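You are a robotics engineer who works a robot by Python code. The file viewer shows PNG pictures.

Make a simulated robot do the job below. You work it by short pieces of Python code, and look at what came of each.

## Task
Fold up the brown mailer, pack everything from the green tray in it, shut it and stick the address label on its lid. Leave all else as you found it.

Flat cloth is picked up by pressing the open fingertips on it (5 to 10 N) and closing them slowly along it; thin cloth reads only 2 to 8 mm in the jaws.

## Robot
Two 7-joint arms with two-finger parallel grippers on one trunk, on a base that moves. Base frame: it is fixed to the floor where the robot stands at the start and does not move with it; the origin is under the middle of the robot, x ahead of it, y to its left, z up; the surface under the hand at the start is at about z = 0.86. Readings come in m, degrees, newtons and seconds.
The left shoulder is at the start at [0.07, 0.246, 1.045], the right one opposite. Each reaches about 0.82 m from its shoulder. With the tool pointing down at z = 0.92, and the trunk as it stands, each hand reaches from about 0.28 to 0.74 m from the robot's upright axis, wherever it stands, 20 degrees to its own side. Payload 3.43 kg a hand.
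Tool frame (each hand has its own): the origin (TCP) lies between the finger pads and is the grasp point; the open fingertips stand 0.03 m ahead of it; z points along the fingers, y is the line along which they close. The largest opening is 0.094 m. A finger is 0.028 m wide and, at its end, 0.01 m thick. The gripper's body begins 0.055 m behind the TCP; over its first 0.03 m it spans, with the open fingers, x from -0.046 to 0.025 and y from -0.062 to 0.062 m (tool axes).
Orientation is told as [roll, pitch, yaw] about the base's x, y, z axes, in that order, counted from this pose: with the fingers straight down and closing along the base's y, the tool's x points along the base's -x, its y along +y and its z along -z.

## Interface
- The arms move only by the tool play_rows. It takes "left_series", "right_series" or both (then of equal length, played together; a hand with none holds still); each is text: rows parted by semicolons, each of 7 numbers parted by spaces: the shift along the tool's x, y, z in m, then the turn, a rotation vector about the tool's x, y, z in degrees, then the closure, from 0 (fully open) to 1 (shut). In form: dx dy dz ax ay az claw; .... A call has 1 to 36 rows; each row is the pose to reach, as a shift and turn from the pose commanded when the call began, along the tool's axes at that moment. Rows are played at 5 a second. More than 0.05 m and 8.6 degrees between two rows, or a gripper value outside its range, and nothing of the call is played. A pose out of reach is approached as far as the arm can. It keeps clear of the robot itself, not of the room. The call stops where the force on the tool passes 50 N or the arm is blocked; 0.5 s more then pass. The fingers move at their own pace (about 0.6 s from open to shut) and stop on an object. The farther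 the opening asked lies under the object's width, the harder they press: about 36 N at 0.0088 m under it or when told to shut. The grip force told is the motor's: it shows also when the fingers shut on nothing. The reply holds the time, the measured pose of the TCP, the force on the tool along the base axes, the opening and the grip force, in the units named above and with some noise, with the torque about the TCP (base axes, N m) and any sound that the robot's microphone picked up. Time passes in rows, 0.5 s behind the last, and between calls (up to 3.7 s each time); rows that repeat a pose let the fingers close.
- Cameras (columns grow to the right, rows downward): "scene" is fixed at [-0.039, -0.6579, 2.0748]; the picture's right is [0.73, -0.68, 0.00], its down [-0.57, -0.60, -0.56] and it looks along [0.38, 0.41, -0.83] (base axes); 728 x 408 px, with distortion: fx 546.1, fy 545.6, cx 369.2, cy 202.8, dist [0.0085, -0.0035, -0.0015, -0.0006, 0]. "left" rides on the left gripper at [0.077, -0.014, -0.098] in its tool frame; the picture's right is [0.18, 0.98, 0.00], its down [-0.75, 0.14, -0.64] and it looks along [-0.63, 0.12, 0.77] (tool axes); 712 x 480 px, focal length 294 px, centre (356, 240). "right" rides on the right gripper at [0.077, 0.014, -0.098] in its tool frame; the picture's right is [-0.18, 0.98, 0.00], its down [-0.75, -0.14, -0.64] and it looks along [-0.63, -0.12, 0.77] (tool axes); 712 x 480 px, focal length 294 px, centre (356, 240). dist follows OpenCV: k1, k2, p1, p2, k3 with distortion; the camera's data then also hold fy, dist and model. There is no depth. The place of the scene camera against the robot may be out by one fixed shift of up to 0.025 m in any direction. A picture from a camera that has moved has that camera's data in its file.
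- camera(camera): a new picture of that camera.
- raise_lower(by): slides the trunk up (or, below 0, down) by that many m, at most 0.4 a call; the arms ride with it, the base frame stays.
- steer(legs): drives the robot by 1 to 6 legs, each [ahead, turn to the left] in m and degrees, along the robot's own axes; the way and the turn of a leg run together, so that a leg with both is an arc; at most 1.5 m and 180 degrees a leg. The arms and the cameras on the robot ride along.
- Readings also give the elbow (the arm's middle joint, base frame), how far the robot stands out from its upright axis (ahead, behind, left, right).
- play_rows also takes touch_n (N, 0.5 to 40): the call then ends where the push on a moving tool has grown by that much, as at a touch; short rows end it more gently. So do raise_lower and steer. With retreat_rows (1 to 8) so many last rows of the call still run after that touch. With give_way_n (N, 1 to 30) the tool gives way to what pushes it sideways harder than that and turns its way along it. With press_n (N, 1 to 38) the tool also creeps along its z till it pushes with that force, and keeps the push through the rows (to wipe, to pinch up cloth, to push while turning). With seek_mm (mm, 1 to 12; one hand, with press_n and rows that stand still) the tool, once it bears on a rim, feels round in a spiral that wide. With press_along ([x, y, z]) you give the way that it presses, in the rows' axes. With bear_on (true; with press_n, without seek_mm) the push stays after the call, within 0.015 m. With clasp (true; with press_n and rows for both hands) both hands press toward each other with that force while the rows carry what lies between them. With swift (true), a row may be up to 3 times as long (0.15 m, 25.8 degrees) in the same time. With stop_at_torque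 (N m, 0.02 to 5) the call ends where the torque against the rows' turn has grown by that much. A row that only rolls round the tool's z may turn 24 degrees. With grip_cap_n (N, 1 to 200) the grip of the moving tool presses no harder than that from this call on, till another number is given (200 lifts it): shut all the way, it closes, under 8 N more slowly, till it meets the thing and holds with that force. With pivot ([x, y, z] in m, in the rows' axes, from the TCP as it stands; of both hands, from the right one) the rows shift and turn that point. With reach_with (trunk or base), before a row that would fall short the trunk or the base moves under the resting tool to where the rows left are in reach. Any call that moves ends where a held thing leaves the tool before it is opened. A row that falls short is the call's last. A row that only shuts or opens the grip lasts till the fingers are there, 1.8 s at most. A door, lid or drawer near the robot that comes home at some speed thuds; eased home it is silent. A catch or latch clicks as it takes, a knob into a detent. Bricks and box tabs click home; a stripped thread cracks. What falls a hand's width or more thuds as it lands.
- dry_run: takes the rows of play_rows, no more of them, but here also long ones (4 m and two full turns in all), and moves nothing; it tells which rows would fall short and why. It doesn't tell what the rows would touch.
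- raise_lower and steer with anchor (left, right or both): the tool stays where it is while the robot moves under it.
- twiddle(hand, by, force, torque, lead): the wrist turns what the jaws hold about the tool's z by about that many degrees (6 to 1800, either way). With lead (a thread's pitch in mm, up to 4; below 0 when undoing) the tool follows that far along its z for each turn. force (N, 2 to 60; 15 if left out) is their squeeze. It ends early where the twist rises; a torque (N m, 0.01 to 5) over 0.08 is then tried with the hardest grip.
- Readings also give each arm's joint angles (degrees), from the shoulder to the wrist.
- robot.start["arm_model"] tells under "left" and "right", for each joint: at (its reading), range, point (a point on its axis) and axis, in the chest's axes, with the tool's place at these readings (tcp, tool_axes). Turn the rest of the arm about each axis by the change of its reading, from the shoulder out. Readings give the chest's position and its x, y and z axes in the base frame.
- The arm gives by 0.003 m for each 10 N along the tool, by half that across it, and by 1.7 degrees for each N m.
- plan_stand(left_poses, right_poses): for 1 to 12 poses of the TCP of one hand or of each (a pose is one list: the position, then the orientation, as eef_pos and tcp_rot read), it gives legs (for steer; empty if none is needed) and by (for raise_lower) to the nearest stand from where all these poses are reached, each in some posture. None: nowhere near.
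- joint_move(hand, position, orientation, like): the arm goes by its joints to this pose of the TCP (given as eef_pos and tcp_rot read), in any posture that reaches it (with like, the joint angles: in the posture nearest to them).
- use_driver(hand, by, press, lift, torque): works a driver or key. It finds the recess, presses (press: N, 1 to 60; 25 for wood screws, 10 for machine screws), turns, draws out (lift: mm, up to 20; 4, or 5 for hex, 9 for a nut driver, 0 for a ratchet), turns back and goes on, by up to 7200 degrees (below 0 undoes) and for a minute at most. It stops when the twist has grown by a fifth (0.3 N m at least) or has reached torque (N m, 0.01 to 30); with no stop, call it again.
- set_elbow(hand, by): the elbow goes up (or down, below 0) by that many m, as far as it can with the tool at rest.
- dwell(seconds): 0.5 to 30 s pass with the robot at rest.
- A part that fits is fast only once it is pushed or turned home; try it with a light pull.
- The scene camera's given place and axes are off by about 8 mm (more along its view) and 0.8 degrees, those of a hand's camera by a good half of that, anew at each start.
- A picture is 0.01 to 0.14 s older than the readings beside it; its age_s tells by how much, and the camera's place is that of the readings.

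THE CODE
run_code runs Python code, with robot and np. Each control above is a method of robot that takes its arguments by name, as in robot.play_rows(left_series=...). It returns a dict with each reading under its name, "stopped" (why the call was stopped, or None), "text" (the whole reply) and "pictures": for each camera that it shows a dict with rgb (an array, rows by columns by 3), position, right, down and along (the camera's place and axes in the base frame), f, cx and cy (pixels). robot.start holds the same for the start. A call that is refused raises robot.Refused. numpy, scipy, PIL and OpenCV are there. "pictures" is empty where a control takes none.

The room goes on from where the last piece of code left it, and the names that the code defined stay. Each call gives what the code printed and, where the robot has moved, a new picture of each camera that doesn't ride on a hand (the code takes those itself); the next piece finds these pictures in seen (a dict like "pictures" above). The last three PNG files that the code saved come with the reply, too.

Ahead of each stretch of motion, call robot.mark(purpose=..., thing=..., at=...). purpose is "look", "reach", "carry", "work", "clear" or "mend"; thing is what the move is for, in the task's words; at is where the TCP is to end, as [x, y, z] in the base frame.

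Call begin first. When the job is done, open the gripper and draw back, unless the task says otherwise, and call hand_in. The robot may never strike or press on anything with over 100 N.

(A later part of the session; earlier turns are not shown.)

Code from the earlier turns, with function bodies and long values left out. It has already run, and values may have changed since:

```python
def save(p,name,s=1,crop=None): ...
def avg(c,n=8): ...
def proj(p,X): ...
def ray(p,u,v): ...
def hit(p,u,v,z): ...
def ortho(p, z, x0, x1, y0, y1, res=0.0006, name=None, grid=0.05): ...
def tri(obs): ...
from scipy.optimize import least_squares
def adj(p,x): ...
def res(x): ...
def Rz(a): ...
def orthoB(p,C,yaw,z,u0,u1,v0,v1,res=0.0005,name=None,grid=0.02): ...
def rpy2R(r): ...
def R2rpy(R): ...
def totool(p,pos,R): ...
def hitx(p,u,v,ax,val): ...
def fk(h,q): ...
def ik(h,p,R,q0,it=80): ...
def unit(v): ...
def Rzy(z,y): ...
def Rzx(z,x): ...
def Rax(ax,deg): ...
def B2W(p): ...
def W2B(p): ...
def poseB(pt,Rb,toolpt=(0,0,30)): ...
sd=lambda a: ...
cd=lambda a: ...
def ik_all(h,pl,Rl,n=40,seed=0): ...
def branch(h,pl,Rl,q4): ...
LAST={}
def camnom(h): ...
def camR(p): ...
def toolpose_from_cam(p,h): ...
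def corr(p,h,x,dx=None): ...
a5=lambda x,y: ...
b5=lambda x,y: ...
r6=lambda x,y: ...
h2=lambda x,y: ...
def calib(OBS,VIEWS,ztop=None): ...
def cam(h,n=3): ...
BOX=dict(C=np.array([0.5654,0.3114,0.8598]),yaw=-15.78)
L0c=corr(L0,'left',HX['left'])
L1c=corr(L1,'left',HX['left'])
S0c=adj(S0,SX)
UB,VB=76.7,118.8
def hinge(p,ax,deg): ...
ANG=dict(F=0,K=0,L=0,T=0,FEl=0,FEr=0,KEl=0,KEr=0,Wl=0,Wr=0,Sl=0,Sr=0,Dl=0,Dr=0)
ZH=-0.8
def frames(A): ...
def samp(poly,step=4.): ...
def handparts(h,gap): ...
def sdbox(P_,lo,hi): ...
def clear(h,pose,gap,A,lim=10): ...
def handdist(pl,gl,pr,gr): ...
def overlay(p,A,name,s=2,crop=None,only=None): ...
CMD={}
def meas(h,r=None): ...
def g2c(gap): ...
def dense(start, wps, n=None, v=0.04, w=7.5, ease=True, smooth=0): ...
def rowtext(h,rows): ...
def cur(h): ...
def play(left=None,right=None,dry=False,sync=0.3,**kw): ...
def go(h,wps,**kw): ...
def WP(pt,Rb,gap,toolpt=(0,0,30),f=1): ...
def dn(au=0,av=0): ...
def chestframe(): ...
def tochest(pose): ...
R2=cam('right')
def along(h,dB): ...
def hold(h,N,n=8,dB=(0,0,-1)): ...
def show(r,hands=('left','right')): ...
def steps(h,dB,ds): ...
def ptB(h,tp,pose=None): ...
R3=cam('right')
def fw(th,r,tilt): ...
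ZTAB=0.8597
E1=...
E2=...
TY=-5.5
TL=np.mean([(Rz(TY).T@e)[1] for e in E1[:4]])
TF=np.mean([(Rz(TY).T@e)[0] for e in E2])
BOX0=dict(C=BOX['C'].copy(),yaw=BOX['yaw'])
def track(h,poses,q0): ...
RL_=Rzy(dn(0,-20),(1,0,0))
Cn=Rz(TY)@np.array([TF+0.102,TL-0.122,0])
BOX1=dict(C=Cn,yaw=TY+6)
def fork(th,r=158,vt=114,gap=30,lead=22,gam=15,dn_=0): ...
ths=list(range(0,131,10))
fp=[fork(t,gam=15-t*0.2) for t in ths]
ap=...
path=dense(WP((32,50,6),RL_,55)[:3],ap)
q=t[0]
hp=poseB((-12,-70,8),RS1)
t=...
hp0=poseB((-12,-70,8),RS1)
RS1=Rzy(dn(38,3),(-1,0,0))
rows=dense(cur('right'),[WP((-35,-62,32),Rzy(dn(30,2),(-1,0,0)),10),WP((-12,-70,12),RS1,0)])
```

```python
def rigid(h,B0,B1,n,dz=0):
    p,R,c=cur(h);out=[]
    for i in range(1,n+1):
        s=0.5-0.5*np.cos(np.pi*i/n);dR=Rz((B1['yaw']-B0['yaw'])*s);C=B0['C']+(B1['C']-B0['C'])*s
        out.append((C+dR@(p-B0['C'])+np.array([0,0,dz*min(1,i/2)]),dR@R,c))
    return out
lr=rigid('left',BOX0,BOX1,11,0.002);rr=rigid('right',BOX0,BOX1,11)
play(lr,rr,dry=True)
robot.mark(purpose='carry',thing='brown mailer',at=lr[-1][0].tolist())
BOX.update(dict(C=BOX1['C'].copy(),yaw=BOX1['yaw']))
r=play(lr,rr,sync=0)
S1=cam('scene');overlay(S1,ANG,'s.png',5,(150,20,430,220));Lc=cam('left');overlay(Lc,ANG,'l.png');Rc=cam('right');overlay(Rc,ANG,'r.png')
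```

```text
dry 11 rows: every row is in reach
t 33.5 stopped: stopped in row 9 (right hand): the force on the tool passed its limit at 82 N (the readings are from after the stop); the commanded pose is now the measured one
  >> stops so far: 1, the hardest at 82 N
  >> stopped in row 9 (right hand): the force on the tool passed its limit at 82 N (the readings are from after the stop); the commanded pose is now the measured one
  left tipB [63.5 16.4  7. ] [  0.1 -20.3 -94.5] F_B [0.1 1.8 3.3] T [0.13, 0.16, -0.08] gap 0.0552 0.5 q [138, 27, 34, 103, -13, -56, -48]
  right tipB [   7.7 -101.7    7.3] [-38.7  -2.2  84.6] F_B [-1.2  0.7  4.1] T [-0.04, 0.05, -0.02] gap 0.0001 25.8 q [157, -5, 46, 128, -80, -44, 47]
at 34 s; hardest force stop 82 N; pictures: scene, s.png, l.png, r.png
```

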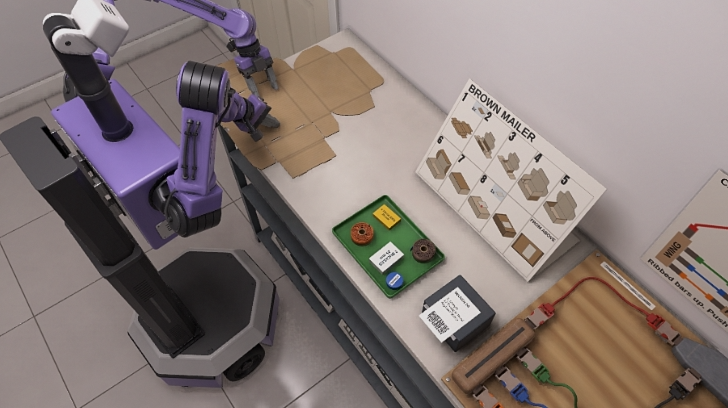

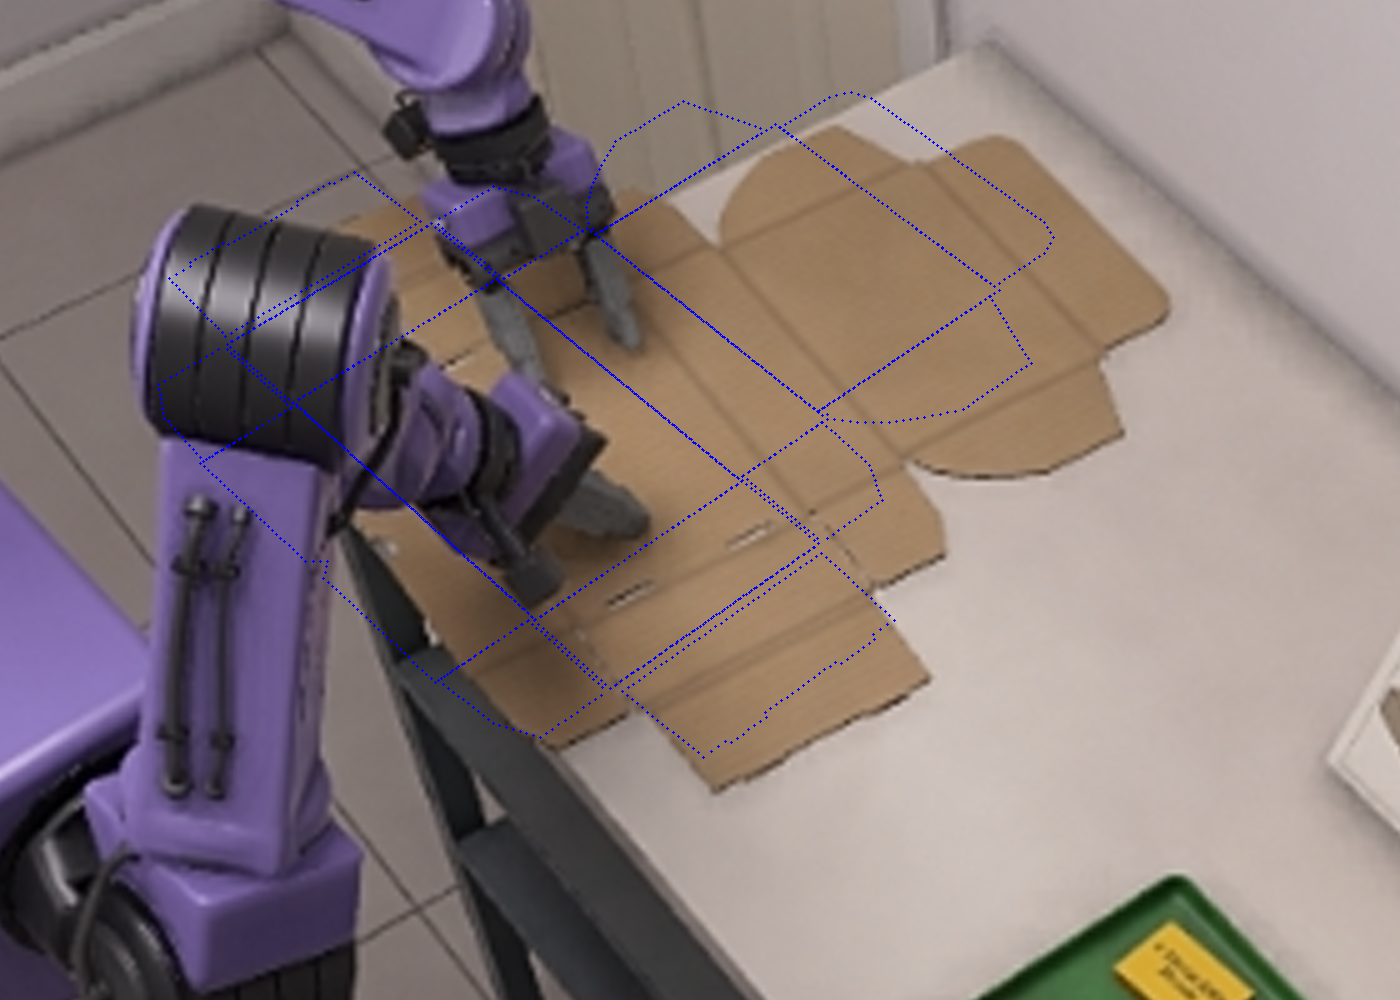

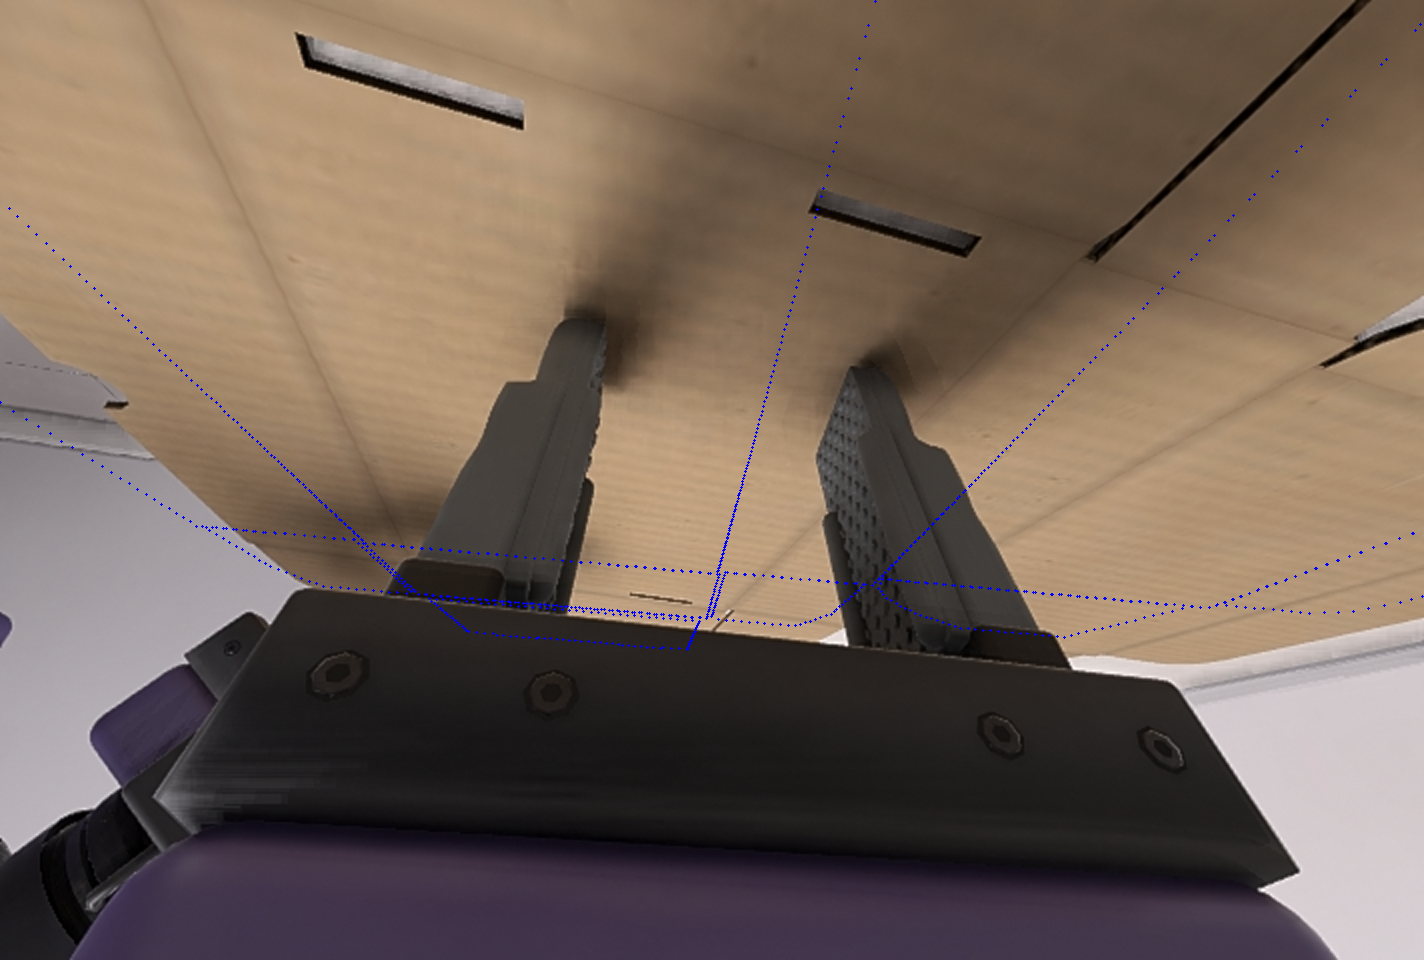

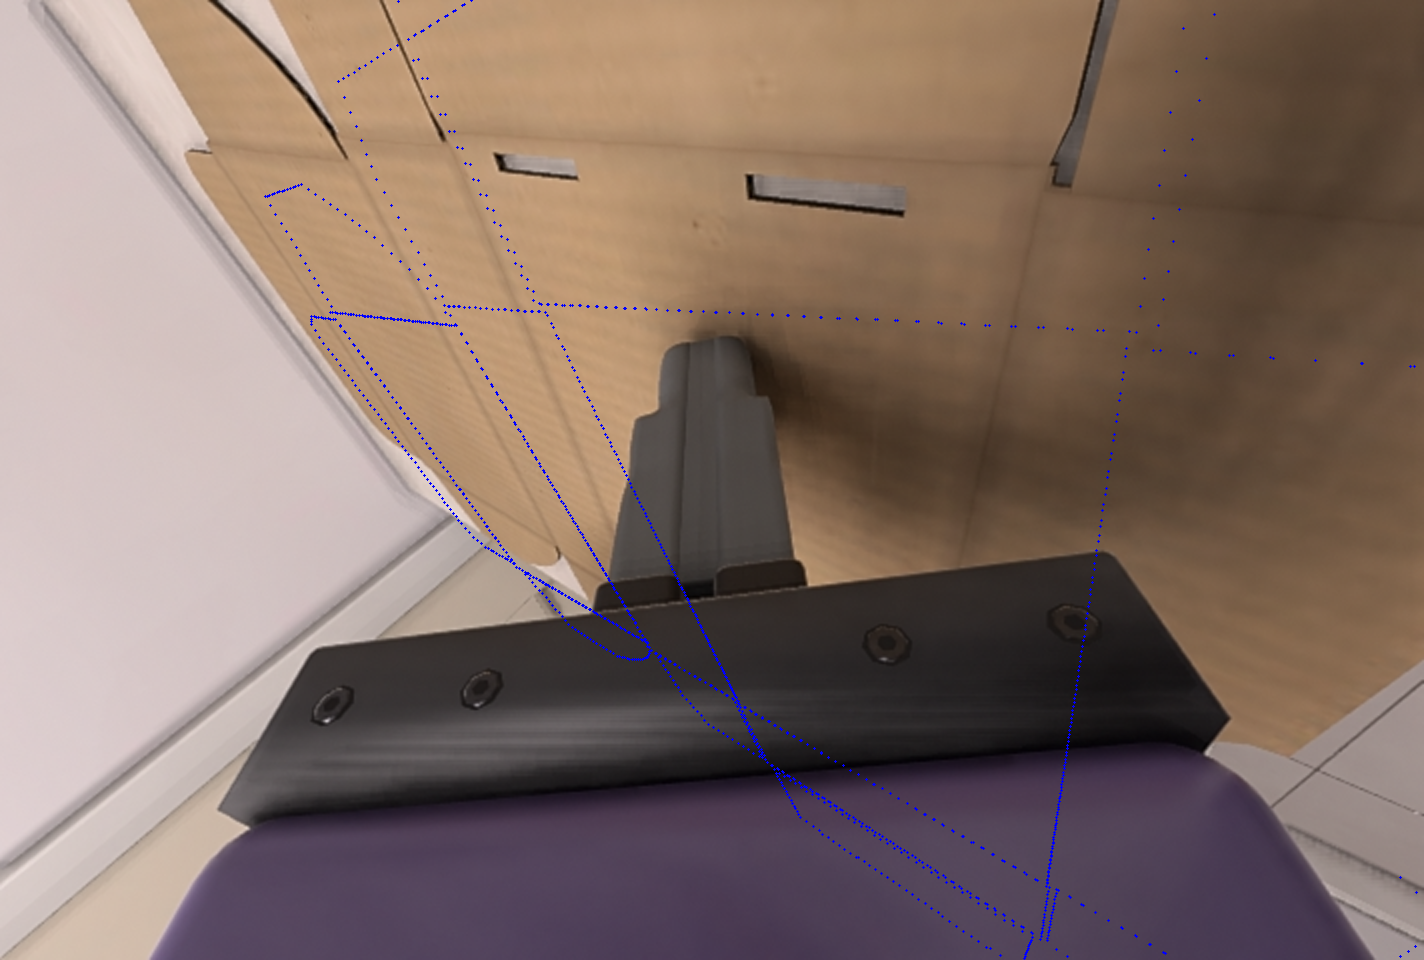

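```python
def fitbox(obs,free=(),A=None,pose=True,prior=None,verbose=True):
    # obs: (cam, panel, (u,v), (px,py)); fits box pose and the named fold angles
    A=dict(A or ANG);cams=list({id(o[0]):o[0] for o in obs}.values())
    def res(x):
        C=BOX['C']+np.r_[x[:2],0]/1000;yaw=BOX['yaw']+x[2];B=dict(A);B.update(zip(free,x[3:3+len(free)]));T=frames(B)
        dv=x[3+len(free):].reshape(-1,3);out=[]
        for c,k,uv,px in obs:
            i=[id(q) for q in cams].index(id(c))
            X=C+Rz(yaw)@(T[k]@np.r_[uv[0],uv[1],uv[2] if len(uv)>2 else 0,1])[:3]/1000+dv[i]/1000
            out.append((proj(c,X)-np.array(px))/0.7)
        out.append(dv.ravel()/0.8);out.append(x[:3]/(np.array([100,100,30.]) if pose else np.array([0.5,0.5,0.15])))
        out.append((x[3:3+len(free)]-np.array([A[k] for k in free]))/300)
        return np.concatenate(out)
    s=least_squares(res,np.r_[0,0,0,[A[k] for k in free],np.zeros(3*len(cams))],loss='soft_l1');x=s.x
    if pose: BOX['C']=BOX['C']+np.r_[x[:2],0]/1000;BOX['yaw']+=x[2]
    A.update(zip(free,np.round(x[3:3+len(free)],1).tolist()))
    if verbose: print('d',np.round(x[:3],1),'box',BOX,{k:A[k] for k in free},'res',np.round(np.linalg.norm(res(x)[:2*len(obs)].reshape(-1,2),axis=1)*0.7,1))
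    return A
O=lambda c,k,uv,x,y,s=2:(c,k,uv,(x/s,y/s))
fitbox([O(Lc,'B',(-57,114.5),296,33),O(Lc,'B',(-57,109.5),305,67),O(Lc,'B',(-25,109.5),523,129),O(Lc,'B',(25,109.5),809,211),O(Lc,'B',(57,109.5),968,256),O(Lc,'B',(57,114.5),981,237),O(Lc,'B',(78.7,116),1095,262),O(Lc,'B',(147.5,107.5),1322,366),
 O(Rc,'B',(57,-114.5),494,153),O(Rc,'B',(57,-109.5),502,170),O(Rc,'B',(25,-109.5),578,180),O(Rc,'B',(-25,-114.5),746,174),O(Rc,'B',(-25,-109.5),748,199),O(Rc,'B',(-57,-109.5),904,217),O(Rc,'B',(-79,-116),1062,187),O(Rc,'B',(79,-116),443,141)])
def dc(): t=Rz(TY).T@BOX['C'];return round((t[0]-TF)*1000,1),round((TL-t[1])*1000,1),round(BOX['yaw']-TY,1)
print(dc(),ptB('left',(0,0,30)),ptB('right',(0,0,30)))
print(LAST['text'])
```

```text
d [ 32.4 -39.3  -9.8] box {'C': array([0.53  , 0.3581, 0.8612]), 'yaw': np.float64(-9.295980123351004)} {} res [217.2 205.4 168.  121.3  99.3 104.5  94.5  86.7 119.7 114.4 108.7 105.  100.2  96.2 100.4 122.8]
(np.float64(138.0), np.float64(158.0), np.float64(-3.8)) [21.8241 60.9255  6.9619] [-13.7925 -64.8773   6.524 ]
time: 33.5
left_eef_pos: [0.5617, 0.4247, 0.8963]
left_tcp_rot: [0.1, -20.3, -94.5]
left_ft_force: [0.1, 1.8, 3.3]
left_wrist_torque: [0.13, 0.16, -0.08]
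left_finger_gap: 0.0552
left_grasp_force: 0.5
left_joint angles: [138.4, 27.2, 33.9, 103.3, -13.3, -56.5, -47.7]
left_elbow: [0.3359, 0.6817, 1.2271]
right_eef_pos: [0.4874, 0.2966, 0.8919]
right_tcp_rot: [-38.7, -2.2, 84.6]
right_ft_force: [-1.2, 0.7, 4.1]
right_wrist_torque: [-0.04, 0.05, -0.02]
right_finger_gap: 0.0001
right_grasp_force: 25.8
right_joint angles: [156.9, -4.7, 45.7, 127.8, -80.0, -44.1, 47.4]
right_elbow: [0.2604, 0.1177, 1.2987]
left joints allow a turn about the tool's z of: [160.0, -250.0]
right joints allow a turn about the tool's z of: [120.0, -220.0]
trunk travel left (down, up): [-0.625, 0.215]
robot x, y, heading: [0.0621, 0.3227, -1.1]
stands out: [0.56, 0.272, 0.441, 0.309]
chest position: [0.0645, 0.3239, 1.0427]
chest axes: [[0.9998, -0.0212, -0.0006], [0.0212, 0.9998, -0.0004], [0.0006, 0.0003, 1.0]]
stops so far: 1, the hardest at 82 N
stopped in row 9 (right hand): the force on the tool passed its limit at 82 N (the readings are from after the stop); the commanded pose is now the measured one
at 34 s; pictures: none, as the robot has not moved
```

```python
def fitbox(obs,free=(),A=None,pose=True,verbose=True):
    A=dict(A or ANG);cams=list({id(o[0]):o[0] for o in obs}.values());ids=[id(q) for q in cams]
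    def res(x):
        C=BOX['C']+np.r_[x[:2],0]/1000;yaw=BOX['yaw']+x[2];B=dict(A);B.update(zip(free,x[3:3+len(free)]));T=frames(B)
        dv=x[3+len(free):].reshape(-1,3);out=[]
        for c,k,uv,px in obs:
            X=C+Rz(yaw)@(T[k]@np.r_[uv[0],uv[1],uv[2] if len(uv)>2 else 0,1])[:3]/1000+dv[ids.index(id(c))]/1000
            out.append((proj(c,X)-np.array(px))/0.7)
        out.append(dv.ravel()/0.8);out.append(x[:3]/(np.array([100,100,30.]) if pose else np.array([0.5,0.5,0.15])))
        out.append((x[3:3+len(free)]-np.array([A[k] for k in free]))/300)
        return np.concatenate(out)
    s=least_squares(res,np.r_[0,0,0,[A[k] for k in free],np.zeros(3*len(cams))],loss='soft_l1');x=s.x
    rr=np.round(np.linalg.norm(res(x)[:2*len(obs)].reshape(-1,2),axis=1)*0.7,1)
    if pose: BOX['C']=BOX['C']+np.r_[x[:2],0]/1000;BOX['yaw']=float(BOX['yaw']+x[2])
    A.update(zip(free,np.round(x[3:3+len(free)],1).tolist()))
    if verbose: print('d',np.round(x[:3],1),'box',BOX,{k:A[k] for k in free},'res',rr)
    return A
piv=CMD['right'][0]+CMD['right'][1]@np.array([0,0.01,0.03]);piv[2]=BOX['C'][2];print(W2B(piv))
BOXa=dict(C=BOX['C'].copy(),yaw=BOX['yaw']);DA=21
BOXb=dict(C=piv+Rz(DA)@(BOX['C']-piv),yaw=BOX['yaw']+DA)
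RST=Rzy(dn(0,0),(1,0,0))
app=dense(cur('left'),[WP((30,85,32),Rzy(dn(0,-15),(1,0,0)),35),WP((88,215,22),RST,0),WP((91,228,4),RST,0,f=0.6),WP((91,228,-12),RST,0,f=0.4)])
print([clear('left',p[:2],94*(1-p[2]),ANG,4)[:2] for p in app])
p0,R0_,c0,_=WP((82.6,228,-12),RST,0)
sw=[(p0,R0_,c0)]+[(piv+Rz(a)@(p0-piv),Rz(a)@R0_,c0) for a in DA*(0.5-0.5*np.cos(np.pi*np.arange(1,11)/10))]
play(left=app+sw,dry=True)
BOX.update(BOXb);print(dc())
for t in (115,120,125): print(t,clear('right',CMD['right'],0,{**ANG,'K':t}))
BOX.update(BOXa)
```

```text
[-21.5877 -65.1576   0.    ]
[[], [], [], [], [], [], [(3.9, 'f+', 'table'), (3.9, 'f-', 'table')], [(-6.8, 'f+', 'table'), (-6.8, 'f-', 'table')], [(-10.4, 'f+', 'table'), (-10.4, 'f-', 'table')]]
dry 20 rows: every row is in reach
(np.float64(113.5), np.float64(153.0), np.float64(17.2))
115 [(0.7, 'f+', 'B'), (1.3, 'f+', 'table'), (6.9, 'f-', 'B'), (7.6, 'f-', 'table')]
120 [(0.7, 'f+', 'B'), (1.3, 'f+', 'table'), (6.9, 'f-', 'B'), (7.6, 'f-', 'table')]
125 [(0.7, 'f+', 'B'), (1.3, 'f+', 'table'), (3.0, 'body', 'L'), (6.9, 'f-', 'B'), (7.6, 'f-', 'table')]
at 34 s; pictures: scene
```

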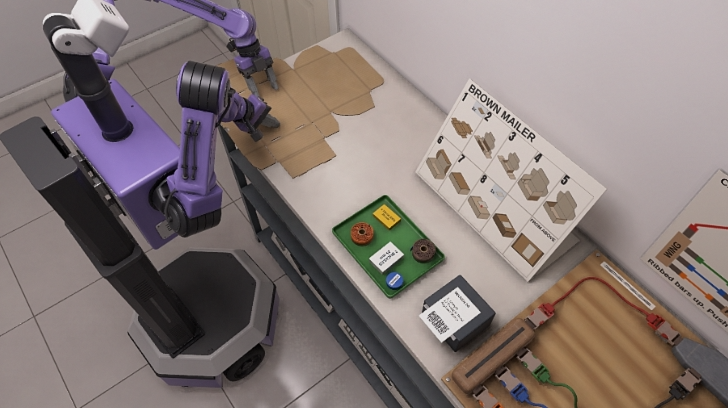

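```python
robot.mark(purpose='work',thing='brown mailer',at=CMD['right'][0].tolist())
hold('right',12,4)
robot.mark(purpose='reach',thing='brown mailer, left side',at=app[-1][0].tolist())
play(left=app)
robot.mark(purpose='carry',thing='brown mailer',at=sw[-1][0].tolist())
p0,R0_,c0,_=WP((82.6,228,-12),RST,0)
sw=[(p0*0.4+app[-1][0]*0.6,R0_,c0)]+[(piv+Rz(a)@(p0-piv),Rz(a)@R0_,c0) for a in DA*(0.5-0.5*np.cos(np.pi*np.arange(0,13)/12))]
play(left=sw,sync=0)
BOX.update(dict(C=BOXb['C'].copy(),yaw=BOXb['yaw']))
S1=cam('scene');overlay(S1,ANG,'s.png',5,(150,20,430,220));Lc=cam('left');overlay(Lc,ANG,'l.png');Rc=cam('right');overlay(Rc,ANG,'r.png')
```

```text
t 34.7 stopped: None
  >> left_mean force: [0.51, 0.39, 1.48]
  >> right_mean force: [-0.63, -0.12, 7.27]
  >> right_still pressing with: 12
  >> stops so far: 1, the hardest at 82 N
  left tipB [21.2 58.6  7.4] [  0.3 -20.4 -94.8] F_B [1.1 0.2 0.8] T [0.01, 0.04, 0.03] gap 0.0548 0.0 q [138, 27, 34, 103, -14, -56, -48]
  right tipB [-12.9 -65.1   7. ] [-39.4  -2.5  84.5] F_B [ 0.1 -0.2 10.8] T [-0.09, -0.12, 0.01] gap 0.0001 0.0 q [157, -6, 46, 128, -82, -44, 50]
t 37.5 stopped: None
  >> right_still pressing with: 12
  >> stops so far: 1, the hardest at 82 N
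  left tipB [ 91.5 227.4 -13.5] [  0.2   0.  -99.5] F_B [ 0.7 -0.6  0.5] T [0.0, 0.04, -0.01] gap 0.0 25.2 q [130, 23, 25, 80, -18, -74, -57]
  right tipB [-12.9 -65.2   6.9] [-39.6  -2.4  84.5] F_B [-0.  -1.1 12.7] T [-0.12, -0.14, -0.02] gap 0.0001 0.0 q [157, -6, 46, 128, -82, -44, 50]
  err left [ 0.4 -0.5 -1.5] [-0.06 -0.15 -0.21]
t 40.6 stopped: None
  >> right_still pressing with: 12
  >> stops so far: 1, the hardest at 82 N
  left tipB [-28.8 242.7 -13. ] [  0.5  -0.2 -78.4] F_B [2.  1.3 1.4] T [-0.01, -0.02, 0.0] gap 0.0 24.8 q [153, 30, 10, 111, -26, -60, -36]
  right tipB [-14.  -64.4   5.5] [-39.4  -2.3  84.7] F_B [-2.3 -2.8 12. ] T [-0.12, -0.03, 0.08] gap 0.0001 0.1 q [157, -6, 46, 128, -82, -44, 49]
  err left [-0.  -1.8 -0.8] [-0.22 -0.5  -0.03]
at 41 s; pictures: scene, s.png, l.png, r.png
```

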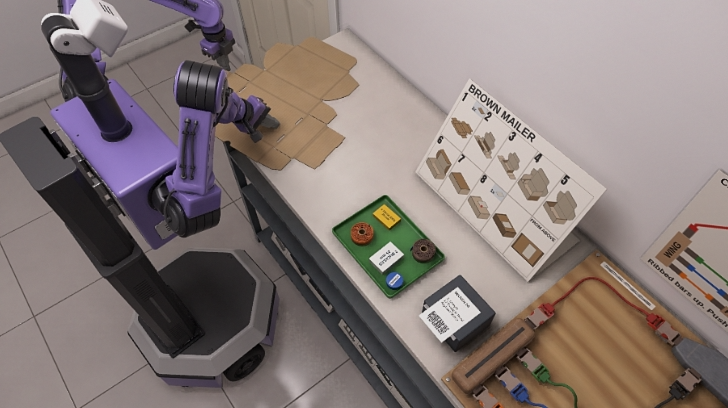

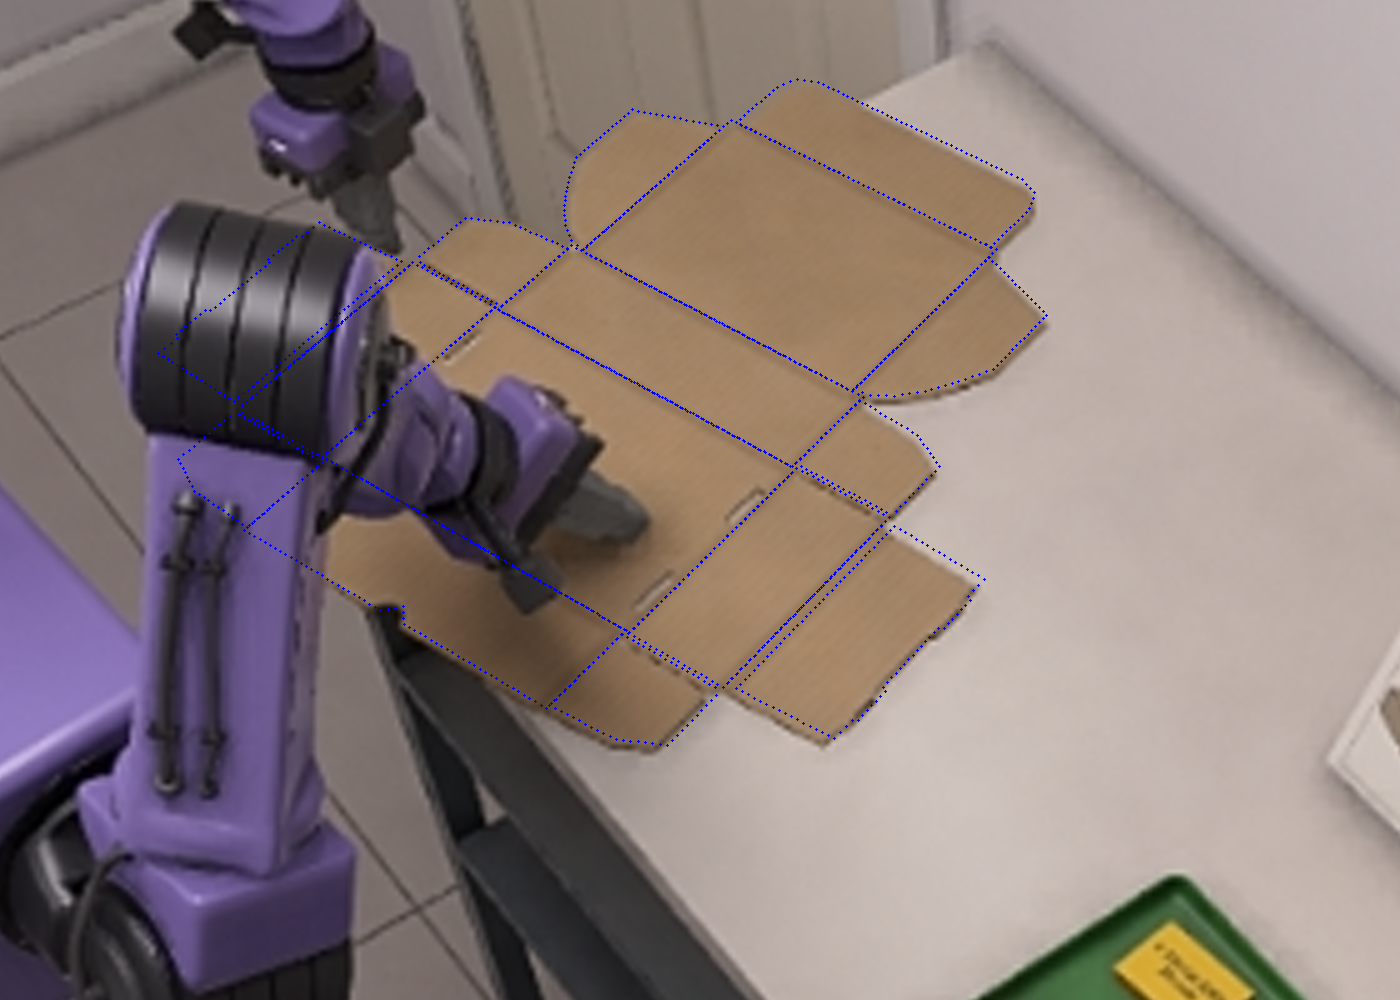

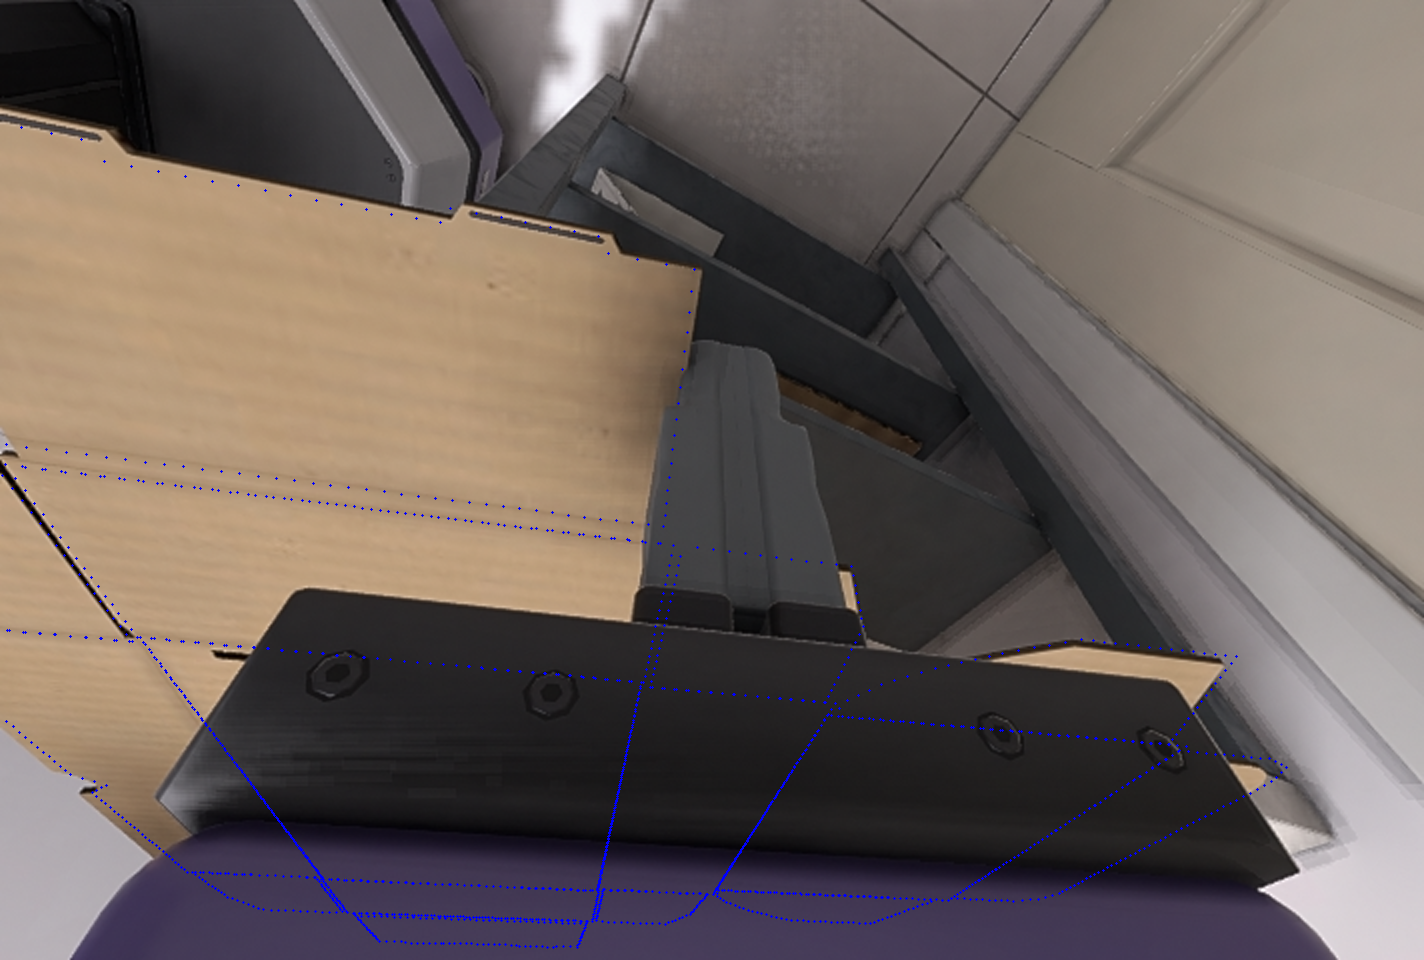

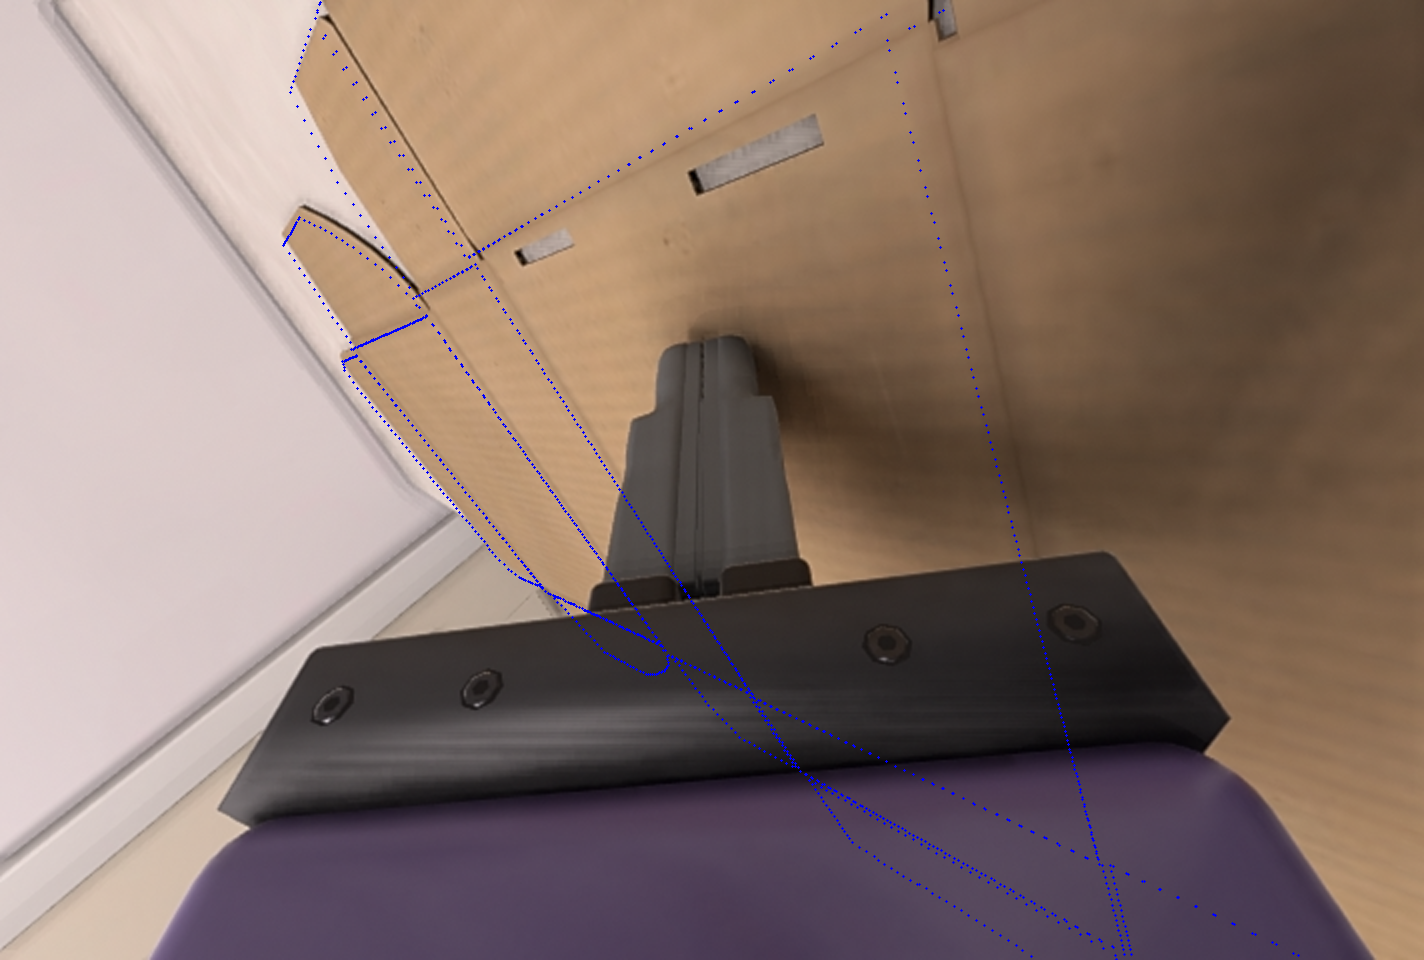

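```python
fitbox([O(Rc,'B',(57,-114.5),514,251),O(Rc,'B',(57,-109.5),522,266),O(Rc,'B',(25,-109.5),574,244),O(Rc,'B',(-25,-114.5),687,171),O(Rc,'B',(-25,-109.5),697,195),O(Rc,'B',(-57,-109.5),823,143),O(Rc,'B',(-57,-114.5),815,114),O(Rc,'B',(-79,-116),948,39),O(Rc,'B',(79,-116),483,260),
 O(Lc,'B',(70.6,261.4),702,270),O(Lc,'B',(267.6,167.3),1224,663),O(Lc,'B',(-79,116),130,637)])
print(dc())
def offtable(pB):
    t=Rz(TY).T@B2W(pB);return round(max(t[1]-TL,TF-t[0])*1000,1)
def tableclear(h,pose,gap):
    p,R=pose[:2];best=(1e9,'')
    for n,(lo,hi) in handparts(h,gap).items():
        G_=np.array(np.meshgrid(*[np.linspace(a,b,5) for a,b in zip(lo,hi)])).reshape(3,-1).T
        Q=(G_@R.T+p*1000)@Rz(TY)
        best=min(best,(round(float(sdbox(Q,(TF*1000,-1500,0),(1000,TL*1000,ZTAB*1000)).min()),1),n))
    return best
def check(h,rows,A,lim=5,other=None,every=1):
    for i,p in enumerate(rows):
        if i%every and i!=len(rows)-1: continue
        a=A(i) if callable(A) else A;g=94*(1-p[2])
        c=[x for x in clear(h,p[:2],g,a,lim) if x[2]!='table'][:4];t=tableclear(h,p,g)
        o='right' if h=='left' else 'left';oo=other or cur(o)
        hd=handdist(p[:2],g,oo[:2],94*(1-oo[2])) if h=='left' else handdist(oo[:2],94*(1-oo[2]),p[:2],g)
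        if c or t[0]<lim or hd[0]<20: print(i,np.round(ptB(h,(0,0,30),p)),c,t if t[0]<lim else '',hd if hd[0]<20 else '')
FK=dict(r=160,vt=114,gap=30,lead=22,gam=8)
def fk_(th,**k): return fork(th,**{**FK,**k})
ap=dense(cur('left'),[WP((115,236,-8),Rzy(unit((0.05,-0.25,-1)),(1,0,0)),10),WP((205,228,2),Rzx(unit((0.1,-0.8,-0.55)),(-0.75,0.3,-0.5)),30),fk_(0,vt=190)])
check('left',ap,ANG,12)
ins=dense(ap[-1],[fk_(0)],v=0.025);check('left',ins,ANG,12)
print(track('left',ap[::4]+ins[::2]+[fk_(t) for t in range(0,126,25)],LAST['left_joint angles']))
play(left=ap+ins+[fk_(t)[:3] for t in range(0,126,25)],dry=True)
```

```text
d [-3.   0.6 -1.1] box {'C': array([0.503 , 0.366 , 0.8612]), 'yaw': 10.566444934234822} {} res [0.7 0.6 1.  0.2 0.5 1.2 1.3 1.7 0.7 1.2 0.5 1.2]
(np.float64(110.4), np.float64(152.7), 16.1)
0 [ 85. 229. -12.] [(1.9, 'f-', 'Il')]  
1 [229. 171.  -1.] [(8.8, 'f-', 'Wl'), (10.7, 'f+', 'Wl')]  
2 [231. 152.  -1.] [(8.7, 'f+', 'Wl'), (8.7, 'f-', 'Wl')]  
3 [234. 133.  -1.] [(6.5, 'F+', 'Wl'), (6.5, 'F-', 'Wl'), (8.7, 'f+', 'Wl'), (8.7, 'f-', 'Wl')]  
4 [236. 119.  -1.] [(6.4, 'F-', 'Wl'), (6.5, 'F+', 'Wl'), (8.7, 'f+', 'Wl'), (8.7, 'f-', 'Wl')]  
5 [237. 114.  -1.] [(6.4, 'F-', 'Wl'), (6.5, 'F+', 'Wl'), (8.7, 'f+', 'Wl'), (8.7, 'f-', 'Wl')]  
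[([153, 32, 10, 110, -25, -61, -38], np.float64(0.0)), ([147, 48, 14, 98, -14, -63, -47], np.float64(0.0)), ([135, 53, 20, 85, 6, -68, -41], np.float64(0.0)), ([122, 56, 28, 75, 25, -70, -35], np.float64(0.0)), ([98, 55, 44, 64, 53, -84, -33], np.float64(0.0)), ([93, 53, 48, 62, 60, -86, -32], np.float64(0.0)), ([93, 50, 48, 63, 61, -82, -35], np.float64(0.0)), ([93, 47, 49, 63, 61, -78, -37], np.float64(0.0)), ([93, 46, 49, 63, 61, -78, -37], np.float64(0.0)), ([100, 53, 51, 74, 57, -74, -60], np.float64(0.0)), ([108, 62, 52, 87, 50, -68, -82], np.float64(0.0)), ([113, 73, 54, 102, 42, -64, -105], np.float64(0.0)), ([114, 84, 55, 115, 33, -61, -126], np.float64(0.0)), ([113, 93, 54, 126, 24, -60, -150], np.float64(0.0))]
dry 31 rows: every row is in reach
at 41 s; pictures: scene
```

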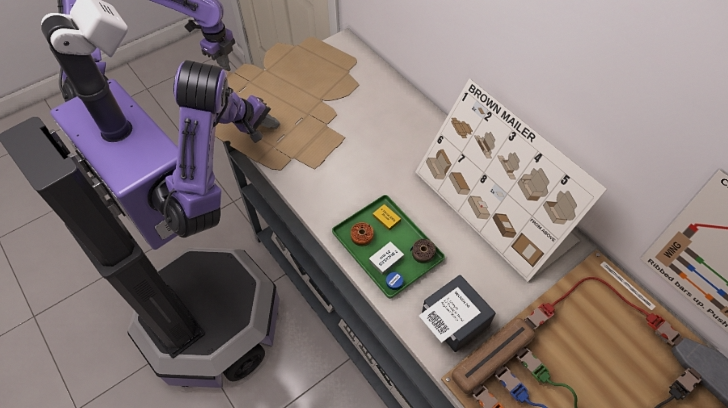

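```python
robot.mark(purpose='reach',thing='brown mailer, lid wing',at=fk_(0)[0].tolist())
play(left=ap)
Lc=cam('left');overlay(Lc,ANG,'l.png')
```

```text
t 44.8 stopped: None
  >> right_still pressing with: 12
  >> stops so far: 1, the hardest at 82 N
  left tipB [226.1 187.1  -1.5] [-90.  -22.   18.5] F_B [ 0.1 -0.5  0.4] T [-0.01, -0.04, 0.0] gap 0.0299 0.1 q [93, 53, 48, 62, 60, -87, -32]
  right tipB [-10.3 -68.8   5.6] [-39.4  -2.3  84.6] F_B [-2.9 -0.4 11.3] T [-0.11, 0.0, 0.01] gap 0.0001 0.0 q [157, -6, 46, 128, -82, -44, 49]
  err left [ 0.8 -2.  -0.3] [-0.   -0.03 -0.07]
at 45 s; pictures: scene, l.png
```

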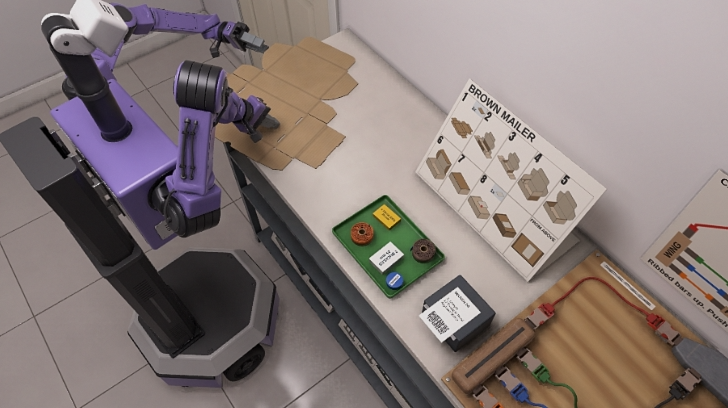

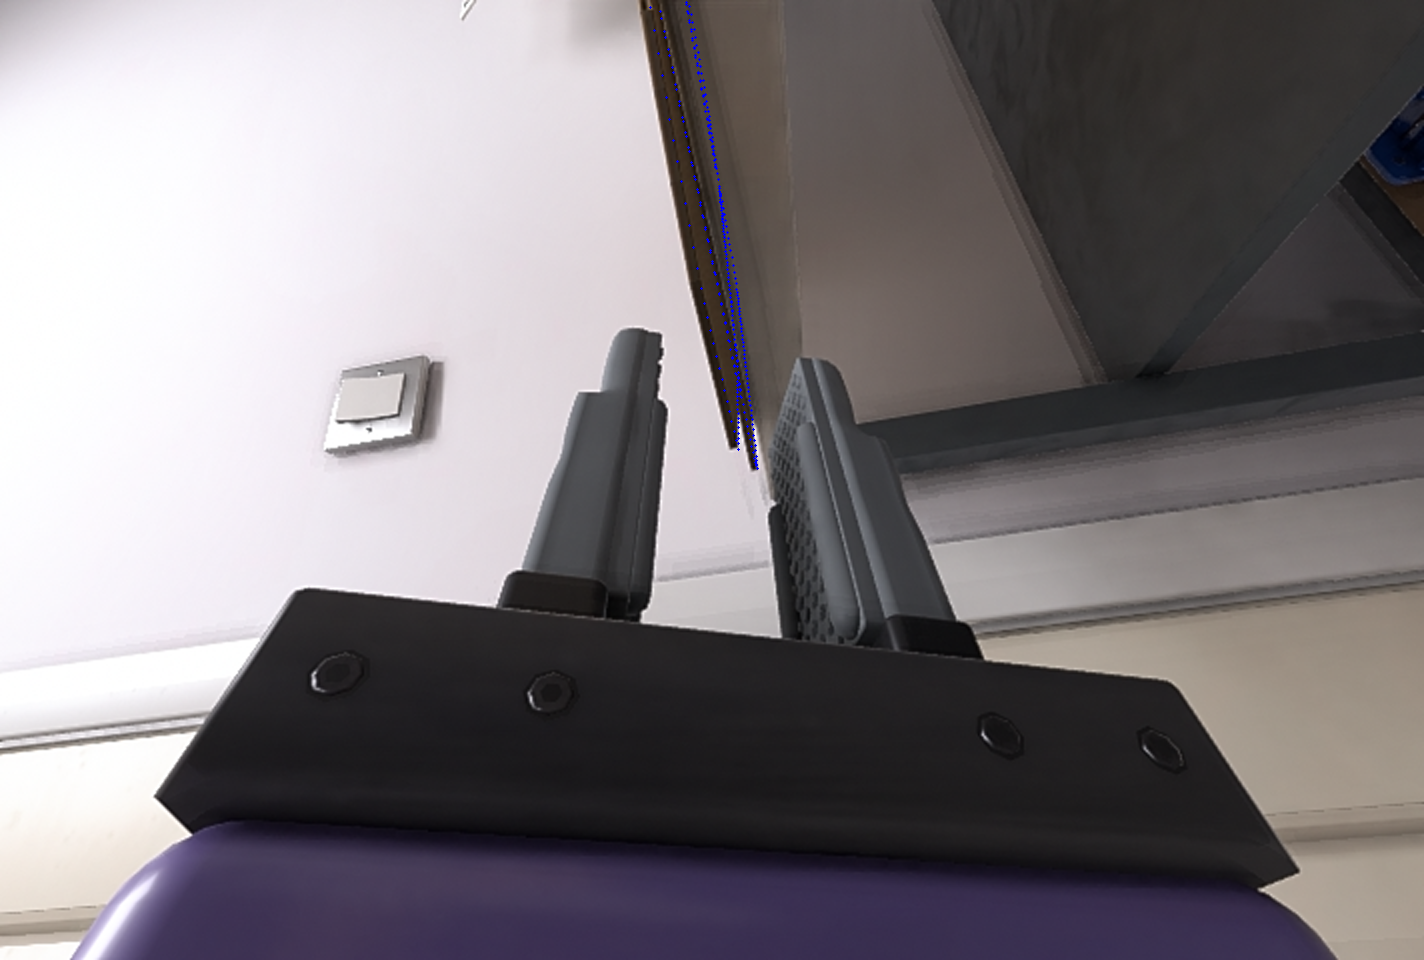

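```python
FK['vt']=115
robot.mark(purpose='work',thing='brown mailer, back wall',at=fk_(95)[0].tolist())
ins=dense(cur('left'),[fk_(0)],v=0.028)
up=dense(ins[-1],[fk_(t) for t in range(5,96,5)],w=6)
r=play(left=ins+up+[up[-1]]*2,sync=0)
A={**ANG,'K':91}
S1=cam('scene');overlay(S1,A,'s.png',5,(130,0,410,200));Lc=cam('left');overlay(Lc,A,'l.png');Rc=cam('right');overlay(Rc,A,'r.png')
```

```text
t 49.9 stopped: None
  >> left_mean force: [0.95, 0.26, 0.99]
  >> right_mean force: [-2.16, -1.14, 11.91]
  >> right_still pressing with: 12
  >> stops so far: 1, the hardest at 82 N
  left tipB [ 62.8 113.3 156.5] [107.7 -61.7 173.9] F_B [1.5 0.  1. ] T [-0.08, 0.05, 0.03] gap 0.0302 1.0 q [112, 82, 57, 113, 35, -61, -122]
  right tipB [-10.1 -68.4   5.5] [-39.4  -2.3  84.6] F_B [-3.2 -0.8 11. ] T [-0.08, -0.02, 0.03] gap 0.0001 0.0 q [157, -6, 46, 128, -82, -44, 49]
  err left [ 0.  -1.  -1.5] [-0.36 -0.16 -0.21]
at 50 s; pictures: scene, s.png, l.png, r.png
```

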